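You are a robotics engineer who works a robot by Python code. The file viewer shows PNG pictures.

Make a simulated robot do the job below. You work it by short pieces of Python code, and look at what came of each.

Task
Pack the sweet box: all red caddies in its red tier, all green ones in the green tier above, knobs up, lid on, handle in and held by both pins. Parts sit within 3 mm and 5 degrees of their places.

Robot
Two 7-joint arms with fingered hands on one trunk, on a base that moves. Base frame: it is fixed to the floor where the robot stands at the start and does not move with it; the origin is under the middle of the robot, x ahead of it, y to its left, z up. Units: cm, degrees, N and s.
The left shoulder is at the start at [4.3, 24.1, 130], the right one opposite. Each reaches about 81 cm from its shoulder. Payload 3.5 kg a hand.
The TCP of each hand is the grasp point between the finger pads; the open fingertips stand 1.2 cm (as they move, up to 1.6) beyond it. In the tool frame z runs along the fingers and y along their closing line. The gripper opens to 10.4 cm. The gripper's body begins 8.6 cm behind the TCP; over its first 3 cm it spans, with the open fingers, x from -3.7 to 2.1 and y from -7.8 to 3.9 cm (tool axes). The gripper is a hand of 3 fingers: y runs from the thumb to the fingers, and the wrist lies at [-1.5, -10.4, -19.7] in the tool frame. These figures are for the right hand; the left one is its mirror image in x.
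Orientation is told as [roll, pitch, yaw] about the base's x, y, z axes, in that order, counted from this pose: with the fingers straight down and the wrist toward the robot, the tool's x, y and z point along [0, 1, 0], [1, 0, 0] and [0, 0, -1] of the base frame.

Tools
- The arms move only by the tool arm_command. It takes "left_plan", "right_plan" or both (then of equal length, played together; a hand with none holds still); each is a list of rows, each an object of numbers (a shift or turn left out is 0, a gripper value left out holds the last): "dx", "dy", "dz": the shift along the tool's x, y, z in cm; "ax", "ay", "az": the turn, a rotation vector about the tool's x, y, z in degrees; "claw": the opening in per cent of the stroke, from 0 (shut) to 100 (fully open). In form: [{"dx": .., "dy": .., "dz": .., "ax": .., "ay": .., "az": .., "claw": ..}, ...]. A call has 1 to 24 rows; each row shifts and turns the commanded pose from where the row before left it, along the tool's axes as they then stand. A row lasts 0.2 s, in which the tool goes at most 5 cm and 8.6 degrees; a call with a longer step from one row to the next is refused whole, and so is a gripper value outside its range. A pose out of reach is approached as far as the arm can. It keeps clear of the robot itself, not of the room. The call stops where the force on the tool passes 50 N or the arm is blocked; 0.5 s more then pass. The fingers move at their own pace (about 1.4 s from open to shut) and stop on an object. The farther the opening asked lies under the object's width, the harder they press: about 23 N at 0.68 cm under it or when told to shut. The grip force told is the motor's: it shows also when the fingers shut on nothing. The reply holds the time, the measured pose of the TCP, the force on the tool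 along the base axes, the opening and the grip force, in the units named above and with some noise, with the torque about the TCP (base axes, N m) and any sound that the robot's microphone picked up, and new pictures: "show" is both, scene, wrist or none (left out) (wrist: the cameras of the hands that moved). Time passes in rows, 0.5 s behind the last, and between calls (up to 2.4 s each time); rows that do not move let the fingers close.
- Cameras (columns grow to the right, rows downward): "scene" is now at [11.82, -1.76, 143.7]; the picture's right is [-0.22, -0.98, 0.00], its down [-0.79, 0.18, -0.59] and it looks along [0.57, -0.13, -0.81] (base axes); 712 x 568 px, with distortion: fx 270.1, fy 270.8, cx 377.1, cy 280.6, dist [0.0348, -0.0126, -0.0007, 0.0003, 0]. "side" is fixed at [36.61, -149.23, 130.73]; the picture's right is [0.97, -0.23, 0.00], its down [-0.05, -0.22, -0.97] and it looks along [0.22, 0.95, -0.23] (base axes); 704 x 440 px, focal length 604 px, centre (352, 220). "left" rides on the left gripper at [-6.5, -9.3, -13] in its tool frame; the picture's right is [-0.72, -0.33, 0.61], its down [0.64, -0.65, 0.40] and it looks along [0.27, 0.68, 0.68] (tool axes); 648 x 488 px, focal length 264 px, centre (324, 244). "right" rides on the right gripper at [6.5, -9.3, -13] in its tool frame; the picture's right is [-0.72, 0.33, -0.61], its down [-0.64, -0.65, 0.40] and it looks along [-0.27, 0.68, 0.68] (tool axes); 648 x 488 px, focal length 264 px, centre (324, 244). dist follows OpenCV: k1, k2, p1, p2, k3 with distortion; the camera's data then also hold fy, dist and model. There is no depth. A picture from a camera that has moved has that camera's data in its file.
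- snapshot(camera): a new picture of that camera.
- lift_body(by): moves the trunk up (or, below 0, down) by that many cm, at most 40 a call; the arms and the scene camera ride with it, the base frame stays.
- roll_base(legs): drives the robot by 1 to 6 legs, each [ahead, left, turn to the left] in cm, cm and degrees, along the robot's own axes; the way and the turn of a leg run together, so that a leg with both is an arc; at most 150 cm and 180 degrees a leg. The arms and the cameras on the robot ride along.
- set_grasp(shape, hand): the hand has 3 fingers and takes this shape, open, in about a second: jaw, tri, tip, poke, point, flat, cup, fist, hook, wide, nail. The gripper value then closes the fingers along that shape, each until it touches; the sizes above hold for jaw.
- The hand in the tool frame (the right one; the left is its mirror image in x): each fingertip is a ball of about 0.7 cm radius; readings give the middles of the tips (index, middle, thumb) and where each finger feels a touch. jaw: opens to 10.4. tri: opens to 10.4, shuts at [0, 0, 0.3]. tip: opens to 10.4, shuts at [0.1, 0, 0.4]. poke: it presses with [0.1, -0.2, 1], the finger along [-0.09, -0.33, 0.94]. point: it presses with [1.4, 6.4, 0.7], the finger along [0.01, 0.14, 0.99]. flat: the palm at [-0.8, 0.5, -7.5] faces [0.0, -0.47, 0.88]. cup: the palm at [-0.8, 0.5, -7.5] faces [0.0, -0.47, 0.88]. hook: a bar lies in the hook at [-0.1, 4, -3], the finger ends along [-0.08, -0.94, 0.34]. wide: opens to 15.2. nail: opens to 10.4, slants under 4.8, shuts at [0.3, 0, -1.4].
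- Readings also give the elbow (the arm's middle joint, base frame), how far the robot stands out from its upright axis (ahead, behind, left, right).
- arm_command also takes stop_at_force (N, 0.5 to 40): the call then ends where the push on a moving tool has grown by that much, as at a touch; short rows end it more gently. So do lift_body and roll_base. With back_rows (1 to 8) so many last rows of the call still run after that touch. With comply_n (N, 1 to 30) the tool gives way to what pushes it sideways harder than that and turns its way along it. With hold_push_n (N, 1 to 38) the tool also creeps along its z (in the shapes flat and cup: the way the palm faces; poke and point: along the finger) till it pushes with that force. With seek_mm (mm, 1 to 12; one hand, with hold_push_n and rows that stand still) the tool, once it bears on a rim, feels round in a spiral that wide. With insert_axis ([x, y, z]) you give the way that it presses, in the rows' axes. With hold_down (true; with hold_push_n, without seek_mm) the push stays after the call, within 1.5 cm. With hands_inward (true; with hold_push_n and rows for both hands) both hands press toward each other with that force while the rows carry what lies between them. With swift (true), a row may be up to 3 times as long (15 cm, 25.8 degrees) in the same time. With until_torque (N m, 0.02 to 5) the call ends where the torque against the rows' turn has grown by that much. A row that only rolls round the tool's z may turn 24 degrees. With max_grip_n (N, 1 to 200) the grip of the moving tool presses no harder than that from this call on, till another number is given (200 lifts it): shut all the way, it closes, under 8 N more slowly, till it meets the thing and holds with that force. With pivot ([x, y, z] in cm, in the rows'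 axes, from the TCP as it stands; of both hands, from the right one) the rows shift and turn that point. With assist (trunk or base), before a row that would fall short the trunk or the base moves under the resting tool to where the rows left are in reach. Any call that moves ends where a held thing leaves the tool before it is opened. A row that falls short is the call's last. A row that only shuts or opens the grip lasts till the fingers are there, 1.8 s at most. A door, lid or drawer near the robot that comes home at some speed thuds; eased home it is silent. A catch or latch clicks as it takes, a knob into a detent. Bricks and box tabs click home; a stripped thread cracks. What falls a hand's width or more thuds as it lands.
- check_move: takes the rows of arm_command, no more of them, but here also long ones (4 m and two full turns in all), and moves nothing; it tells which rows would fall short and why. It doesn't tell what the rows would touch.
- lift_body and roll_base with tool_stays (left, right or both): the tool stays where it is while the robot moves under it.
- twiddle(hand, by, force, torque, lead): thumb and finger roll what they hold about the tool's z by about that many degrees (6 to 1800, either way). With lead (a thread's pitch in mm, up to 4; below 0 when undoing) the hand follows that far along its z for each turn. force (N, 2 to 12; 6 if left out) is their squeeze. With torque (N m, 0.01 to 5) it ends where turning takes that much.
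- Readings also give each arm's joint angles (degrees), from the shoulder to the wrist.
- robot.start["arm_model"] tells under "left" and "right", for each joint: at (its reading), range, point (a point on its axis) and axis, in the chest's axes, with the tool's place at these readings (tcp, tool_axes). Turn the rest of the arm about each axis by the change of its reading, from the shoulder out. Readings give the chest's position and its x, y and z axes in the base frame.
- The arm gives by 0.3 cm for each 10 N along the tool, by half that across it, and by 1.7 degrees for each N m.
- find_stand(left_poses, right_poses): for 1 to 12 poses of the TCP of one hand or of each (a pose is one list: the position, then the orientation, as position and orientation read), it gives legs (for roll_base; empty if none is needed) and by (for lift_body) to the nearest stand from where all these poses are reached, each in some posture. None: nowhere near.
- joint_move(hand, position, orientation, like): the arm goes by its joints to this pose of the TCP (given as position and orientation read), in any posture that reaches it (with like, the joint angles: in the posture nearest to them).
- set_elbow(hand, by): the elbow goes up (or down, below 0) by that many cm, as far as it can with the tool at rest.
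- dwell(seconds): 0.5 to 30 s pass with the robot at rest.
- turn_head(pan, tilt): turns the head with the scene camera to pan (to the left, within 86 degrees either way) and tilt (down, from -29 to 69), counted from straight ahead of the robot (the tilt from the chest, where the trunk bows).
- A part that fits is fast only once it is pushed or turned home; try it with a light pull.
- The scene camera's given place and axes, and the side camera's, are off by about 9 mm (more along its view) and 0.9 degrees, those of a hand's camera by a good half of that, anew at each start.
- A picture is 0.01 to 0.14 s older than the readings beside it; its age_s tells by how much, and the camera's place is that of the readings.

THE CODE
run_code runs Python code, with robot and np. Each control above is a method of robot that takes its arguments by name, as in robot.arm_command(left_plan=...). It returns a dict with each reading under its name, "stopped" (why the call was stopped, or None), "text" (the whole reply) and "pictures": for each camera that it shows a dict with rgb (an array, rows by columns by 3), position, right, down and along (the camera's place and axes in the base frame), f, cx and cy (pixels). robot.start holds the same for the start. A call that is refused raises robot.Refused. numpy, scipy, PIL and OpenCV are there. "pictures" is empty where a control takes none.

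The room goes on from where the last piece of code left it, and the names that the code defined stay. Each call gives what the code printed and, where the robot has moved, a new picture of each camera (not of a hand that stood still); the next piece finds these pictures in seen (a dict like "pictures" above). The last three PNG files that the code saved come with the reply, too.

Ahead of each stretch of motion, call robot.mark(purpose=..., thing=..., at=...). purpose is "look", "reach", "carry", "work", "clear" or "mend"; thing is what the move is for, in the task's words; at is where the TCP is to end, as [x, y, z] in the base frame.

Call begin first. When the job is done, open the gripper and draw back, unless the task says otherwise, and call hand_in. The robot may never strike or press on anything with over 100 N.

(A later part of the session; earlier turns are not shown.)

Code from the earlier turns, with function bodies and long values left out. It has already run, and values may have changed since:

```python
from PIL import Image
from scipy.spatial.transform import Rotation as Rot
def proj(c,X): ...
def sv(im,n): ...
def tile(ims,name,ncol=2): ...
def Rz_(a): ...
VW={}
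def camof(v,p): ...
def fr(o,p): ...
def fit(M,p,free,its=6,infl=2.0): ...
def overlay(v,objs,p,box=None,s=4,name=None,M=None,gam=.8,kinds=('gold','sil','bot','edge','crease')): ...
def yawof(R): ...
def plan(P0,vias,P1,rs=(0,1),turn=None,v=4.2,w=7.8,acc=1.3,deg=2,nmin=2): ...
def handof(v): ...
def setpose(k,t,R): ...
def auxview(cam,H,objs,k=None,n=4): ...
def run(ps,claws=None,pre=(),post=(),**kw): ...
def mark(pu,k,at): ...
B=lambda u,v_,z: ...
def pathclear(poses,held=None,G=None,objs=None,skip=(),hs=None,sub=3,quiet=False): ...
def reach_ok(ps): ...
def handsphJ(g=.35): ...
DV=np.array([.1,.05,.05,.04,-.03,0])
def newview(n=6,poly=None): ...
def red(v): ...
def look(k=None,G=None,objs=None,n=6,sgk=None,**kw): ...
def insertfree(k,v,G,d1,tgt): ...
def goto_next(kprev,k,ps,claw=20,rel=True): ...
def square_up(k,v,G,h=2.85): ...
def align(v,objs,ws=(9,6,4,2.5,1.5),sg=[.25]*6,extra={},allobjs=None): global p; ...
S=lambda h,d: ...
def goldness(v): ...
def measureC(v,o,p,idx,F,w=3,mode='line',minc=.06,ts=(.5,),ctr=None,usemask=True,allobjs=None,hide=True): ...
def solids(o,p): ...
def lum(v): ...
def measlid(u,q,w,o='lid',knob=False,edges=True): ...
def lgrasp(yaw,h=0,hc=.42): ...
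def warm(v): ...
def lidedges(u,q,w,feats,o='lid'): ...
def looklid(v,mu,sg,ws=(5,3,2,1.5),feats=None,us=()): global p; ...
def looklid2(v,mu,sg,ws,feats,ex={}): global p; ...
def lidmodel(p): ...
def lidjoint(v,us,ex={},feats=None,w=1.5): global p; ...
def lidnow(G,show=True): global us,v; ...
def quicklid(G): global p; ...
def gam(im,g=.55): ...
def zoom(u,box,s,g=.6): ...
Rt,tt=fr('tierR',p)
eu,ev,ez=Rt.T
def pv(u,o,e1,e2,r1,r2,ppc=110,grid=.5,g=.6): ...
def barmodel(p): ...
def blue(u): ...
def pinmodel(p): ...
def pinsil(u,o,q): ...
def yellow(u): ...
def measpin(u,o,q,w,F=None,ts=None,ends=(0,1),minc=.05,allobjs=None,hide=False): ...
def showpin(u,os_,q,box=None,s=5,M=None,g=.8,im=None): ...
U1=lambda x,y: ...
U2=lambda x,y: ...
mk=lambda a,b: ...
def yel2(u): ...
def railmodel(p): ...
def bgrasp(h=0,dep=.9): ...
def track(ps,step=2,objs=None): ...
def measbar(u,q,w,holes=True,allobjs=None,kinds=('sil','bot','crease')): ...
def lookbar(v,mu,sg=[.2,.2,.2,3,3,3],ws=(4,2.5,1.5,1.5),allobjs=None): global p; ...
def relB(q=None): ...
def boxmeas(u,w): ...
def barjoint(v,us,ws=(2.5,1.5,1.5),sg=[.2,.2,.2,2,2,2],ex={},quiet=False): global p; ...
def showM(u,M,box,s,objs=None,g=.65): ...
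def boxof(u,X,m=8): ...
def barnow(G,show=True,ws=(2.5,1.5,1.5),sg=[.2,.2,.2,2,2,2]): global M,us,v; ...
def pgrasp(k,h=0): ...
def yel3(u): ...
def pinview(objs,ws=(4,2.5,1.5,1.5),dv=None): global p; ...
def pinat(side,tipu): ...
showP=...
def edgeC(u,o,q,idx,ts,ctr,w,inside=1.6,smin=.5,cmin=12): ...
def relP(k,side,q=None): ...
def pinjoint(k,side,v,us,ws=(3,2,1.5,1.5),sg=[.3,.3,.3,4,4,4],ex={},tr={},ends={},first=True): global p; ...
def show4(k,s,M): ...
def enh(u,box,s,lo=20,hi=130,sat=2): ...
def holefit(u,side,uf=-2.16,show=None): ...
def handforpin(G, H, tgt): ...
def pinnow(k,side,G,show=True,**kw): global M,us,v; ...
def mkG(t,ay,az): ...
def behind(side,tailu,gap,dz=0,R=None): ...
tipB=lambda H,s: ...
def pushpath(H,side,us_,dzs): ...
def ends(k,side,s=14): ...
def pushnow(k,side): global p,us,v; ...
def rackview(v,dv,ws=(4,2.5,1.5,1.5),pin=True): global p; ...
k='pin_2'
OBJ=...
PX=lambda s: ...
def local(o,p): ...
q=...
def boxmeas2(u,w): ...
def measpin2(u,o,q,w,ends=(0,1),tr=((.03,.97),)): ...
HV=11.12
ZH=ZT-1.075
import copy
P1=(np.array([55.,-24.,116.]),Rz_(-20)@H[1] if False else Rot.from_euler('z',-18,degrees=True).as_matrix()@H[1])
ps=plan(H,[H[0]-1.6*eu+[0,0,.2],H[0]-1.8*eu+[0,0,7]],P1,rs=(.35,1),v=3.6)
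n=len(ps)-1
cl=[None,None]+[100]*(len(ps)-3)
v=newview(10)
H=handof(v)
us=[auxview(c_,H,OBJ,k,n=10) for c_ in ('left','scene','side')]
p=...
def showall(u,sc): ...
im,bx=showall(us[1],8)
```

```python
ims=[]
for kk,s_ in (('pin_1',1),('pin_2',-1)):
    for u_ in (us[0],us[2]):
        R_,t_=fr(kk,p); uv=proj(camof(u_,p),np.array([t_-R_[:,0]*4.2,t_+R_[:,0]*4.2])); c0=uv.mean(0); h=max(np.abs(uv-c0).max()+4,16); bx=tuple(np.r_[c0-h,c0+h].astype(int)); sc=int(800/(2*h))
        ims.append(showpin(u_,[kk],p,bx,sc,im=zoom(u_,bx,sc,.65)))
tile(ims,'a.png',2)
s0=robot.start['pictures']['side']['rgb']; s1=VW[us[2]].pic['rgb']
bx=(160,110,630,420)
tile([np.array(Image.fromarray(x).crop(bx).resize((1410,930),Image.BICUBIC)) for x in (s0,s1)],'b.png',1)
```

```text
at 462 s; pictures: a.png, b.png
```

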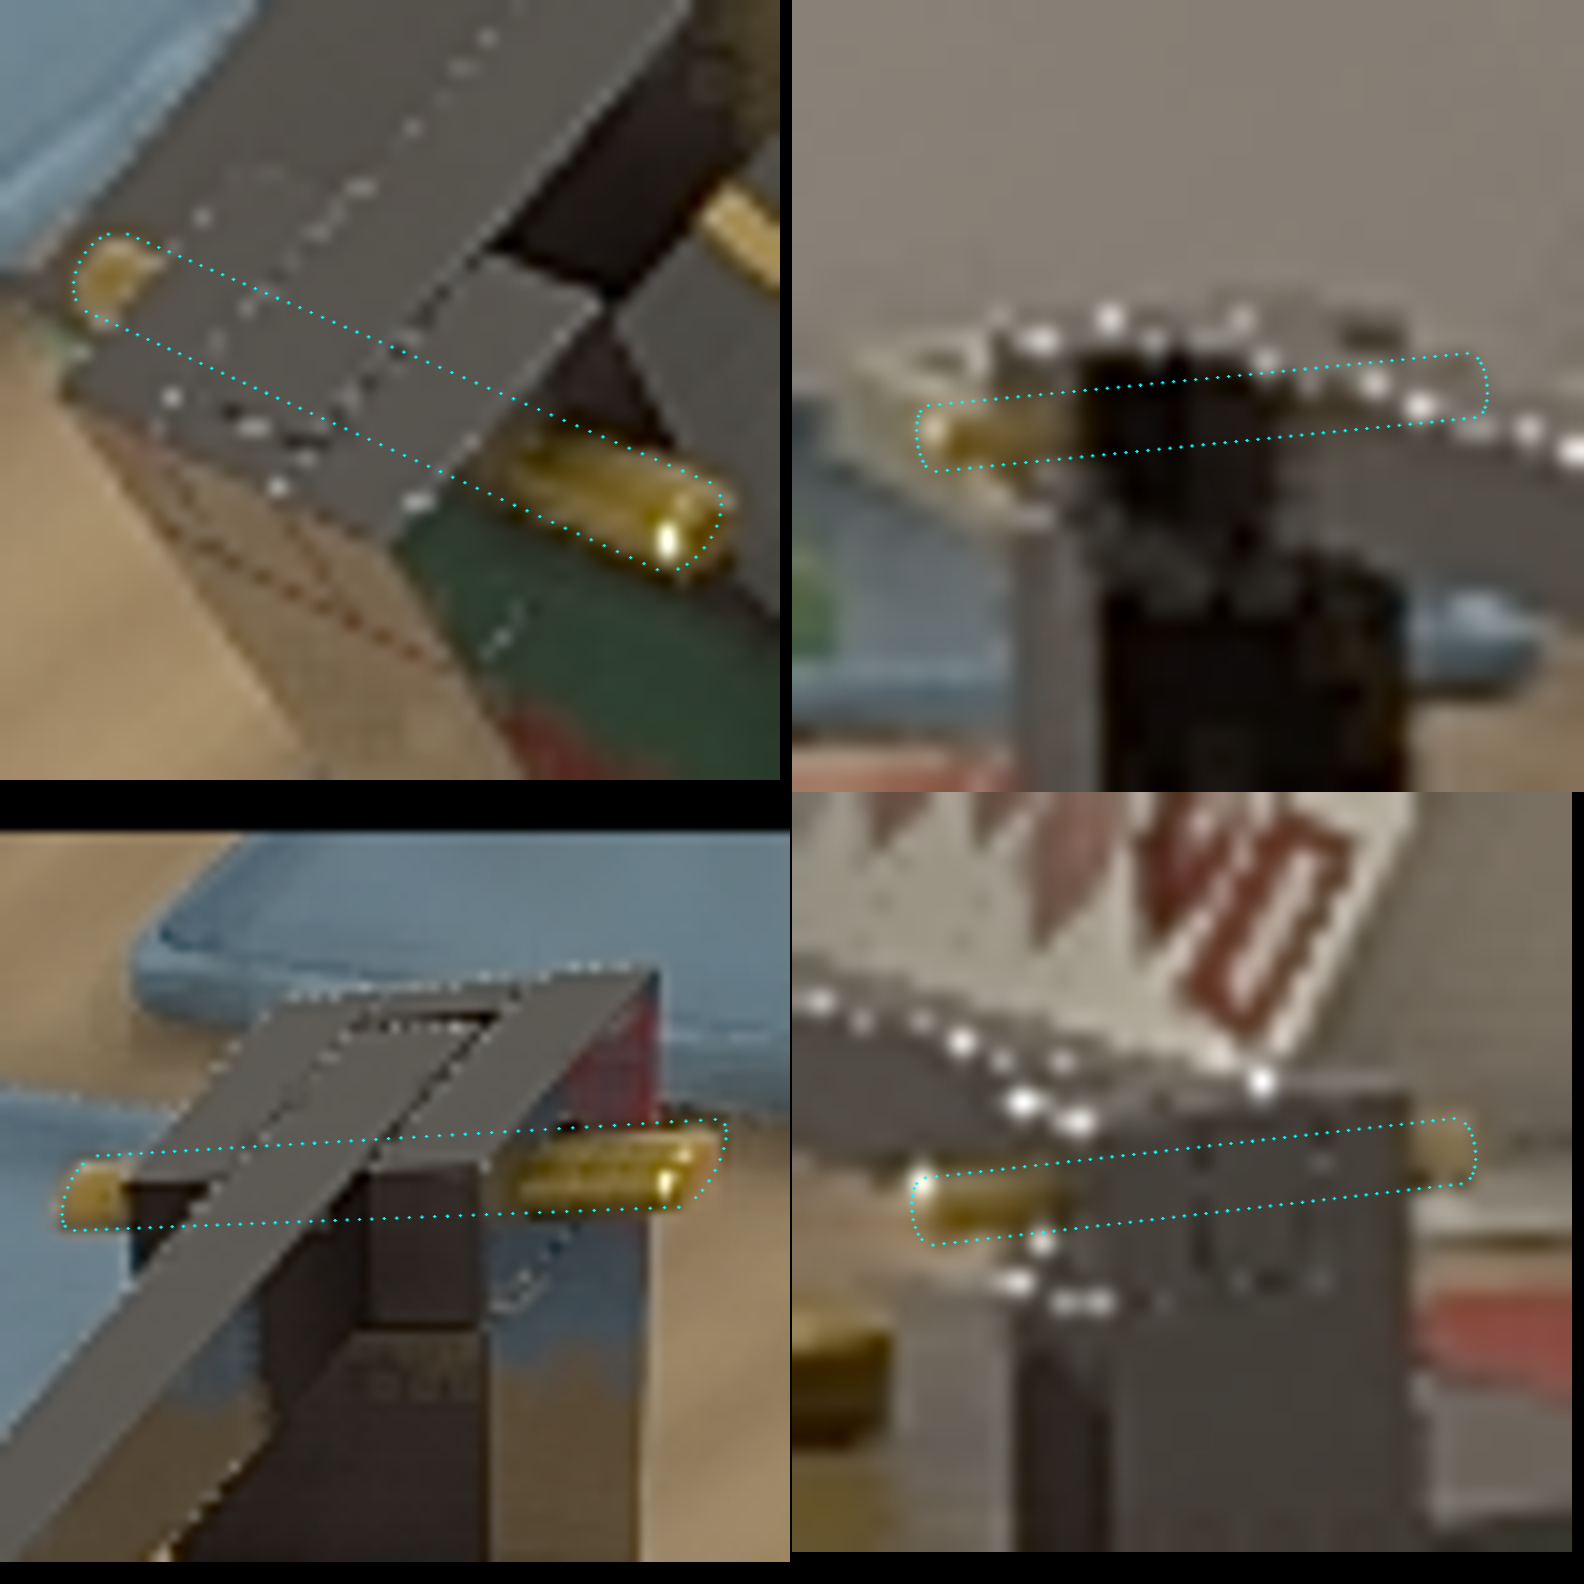

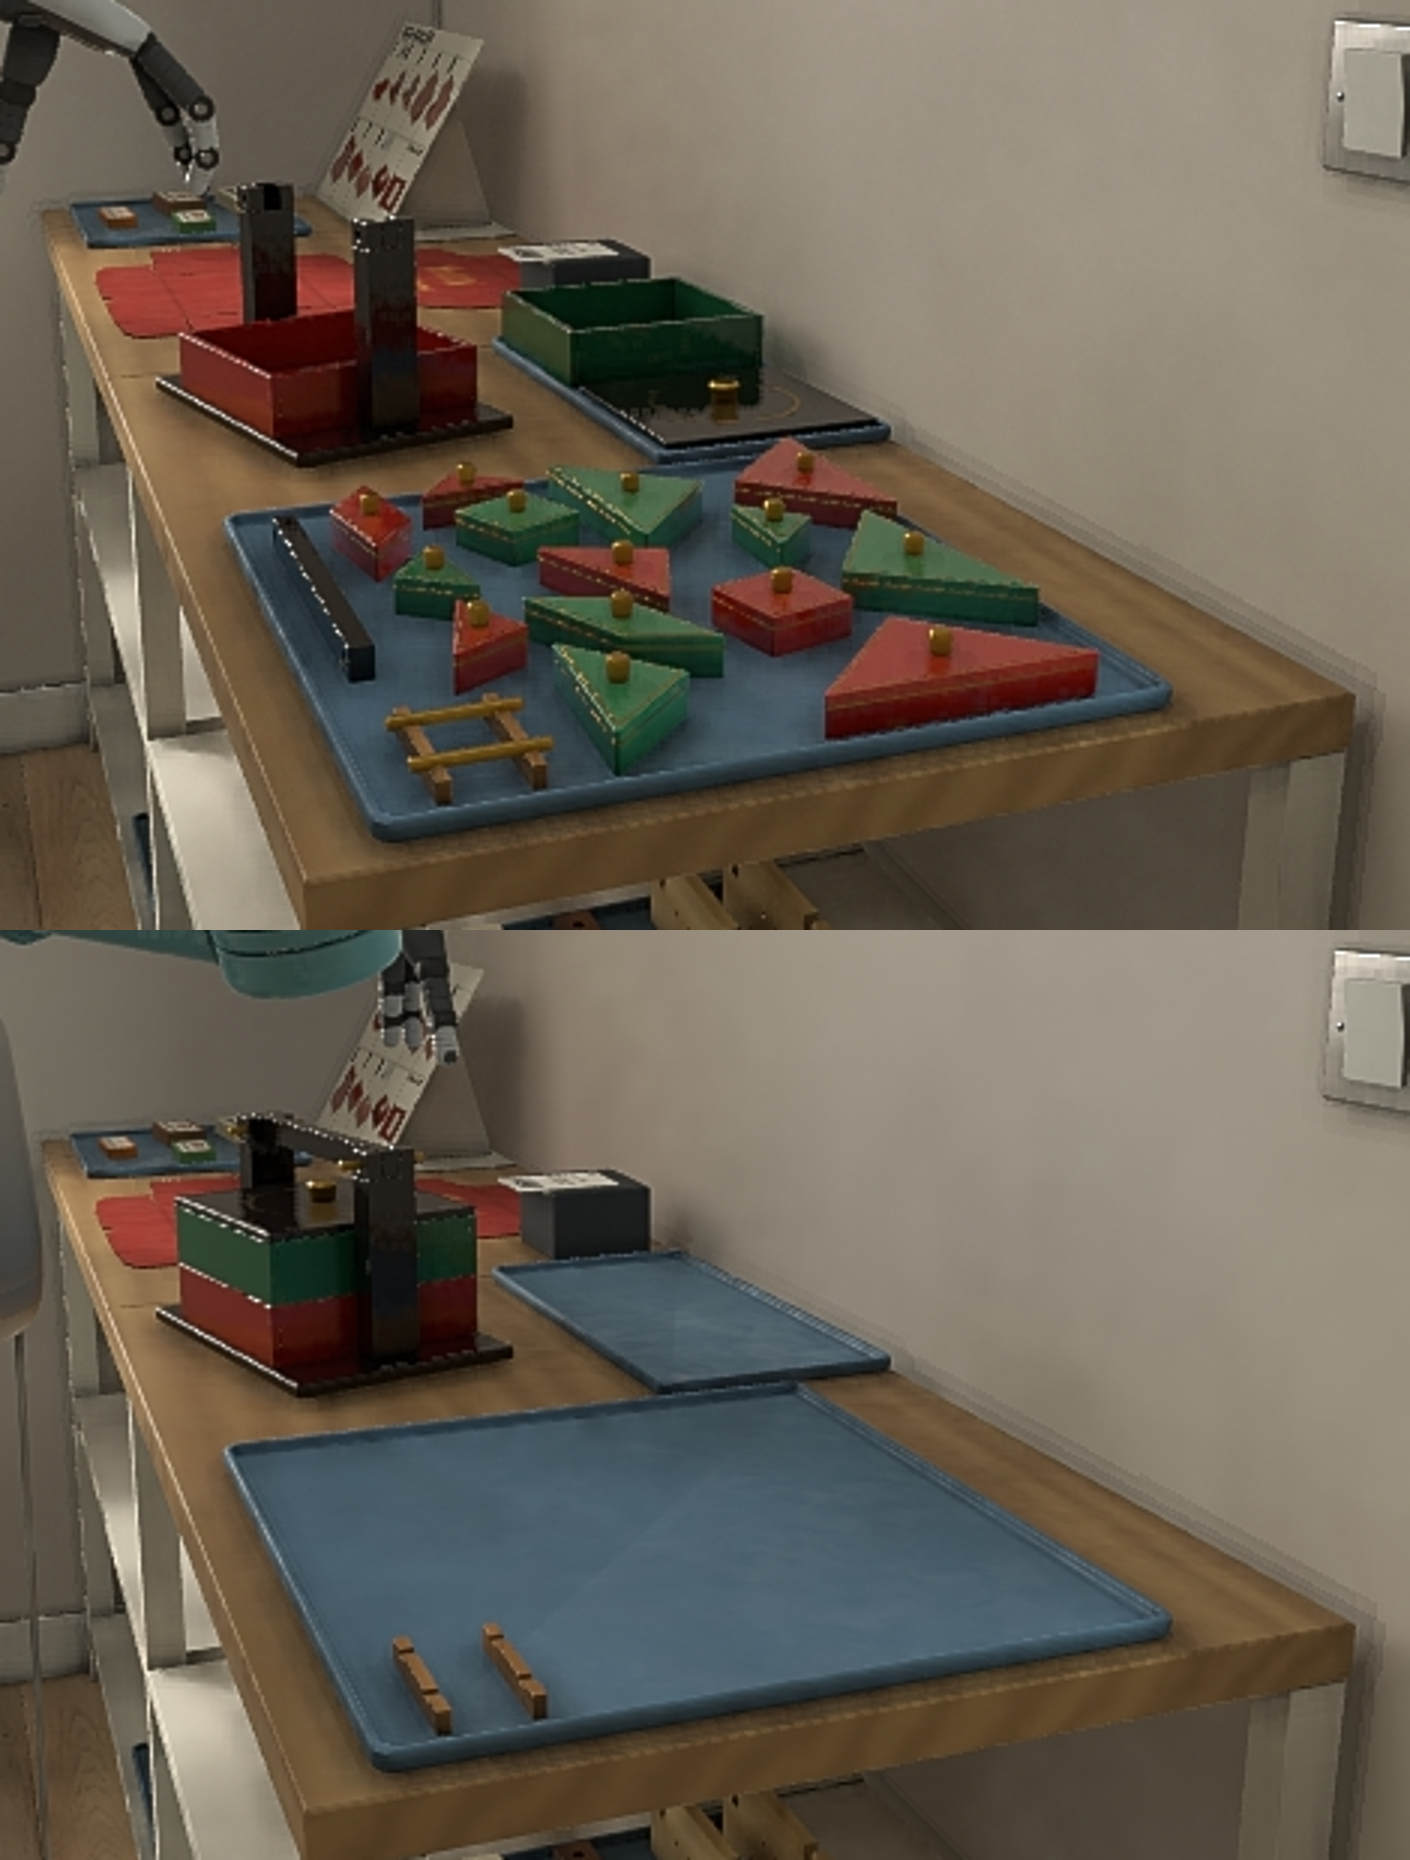

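Request:
hand_in()

```text
Handed in.
```

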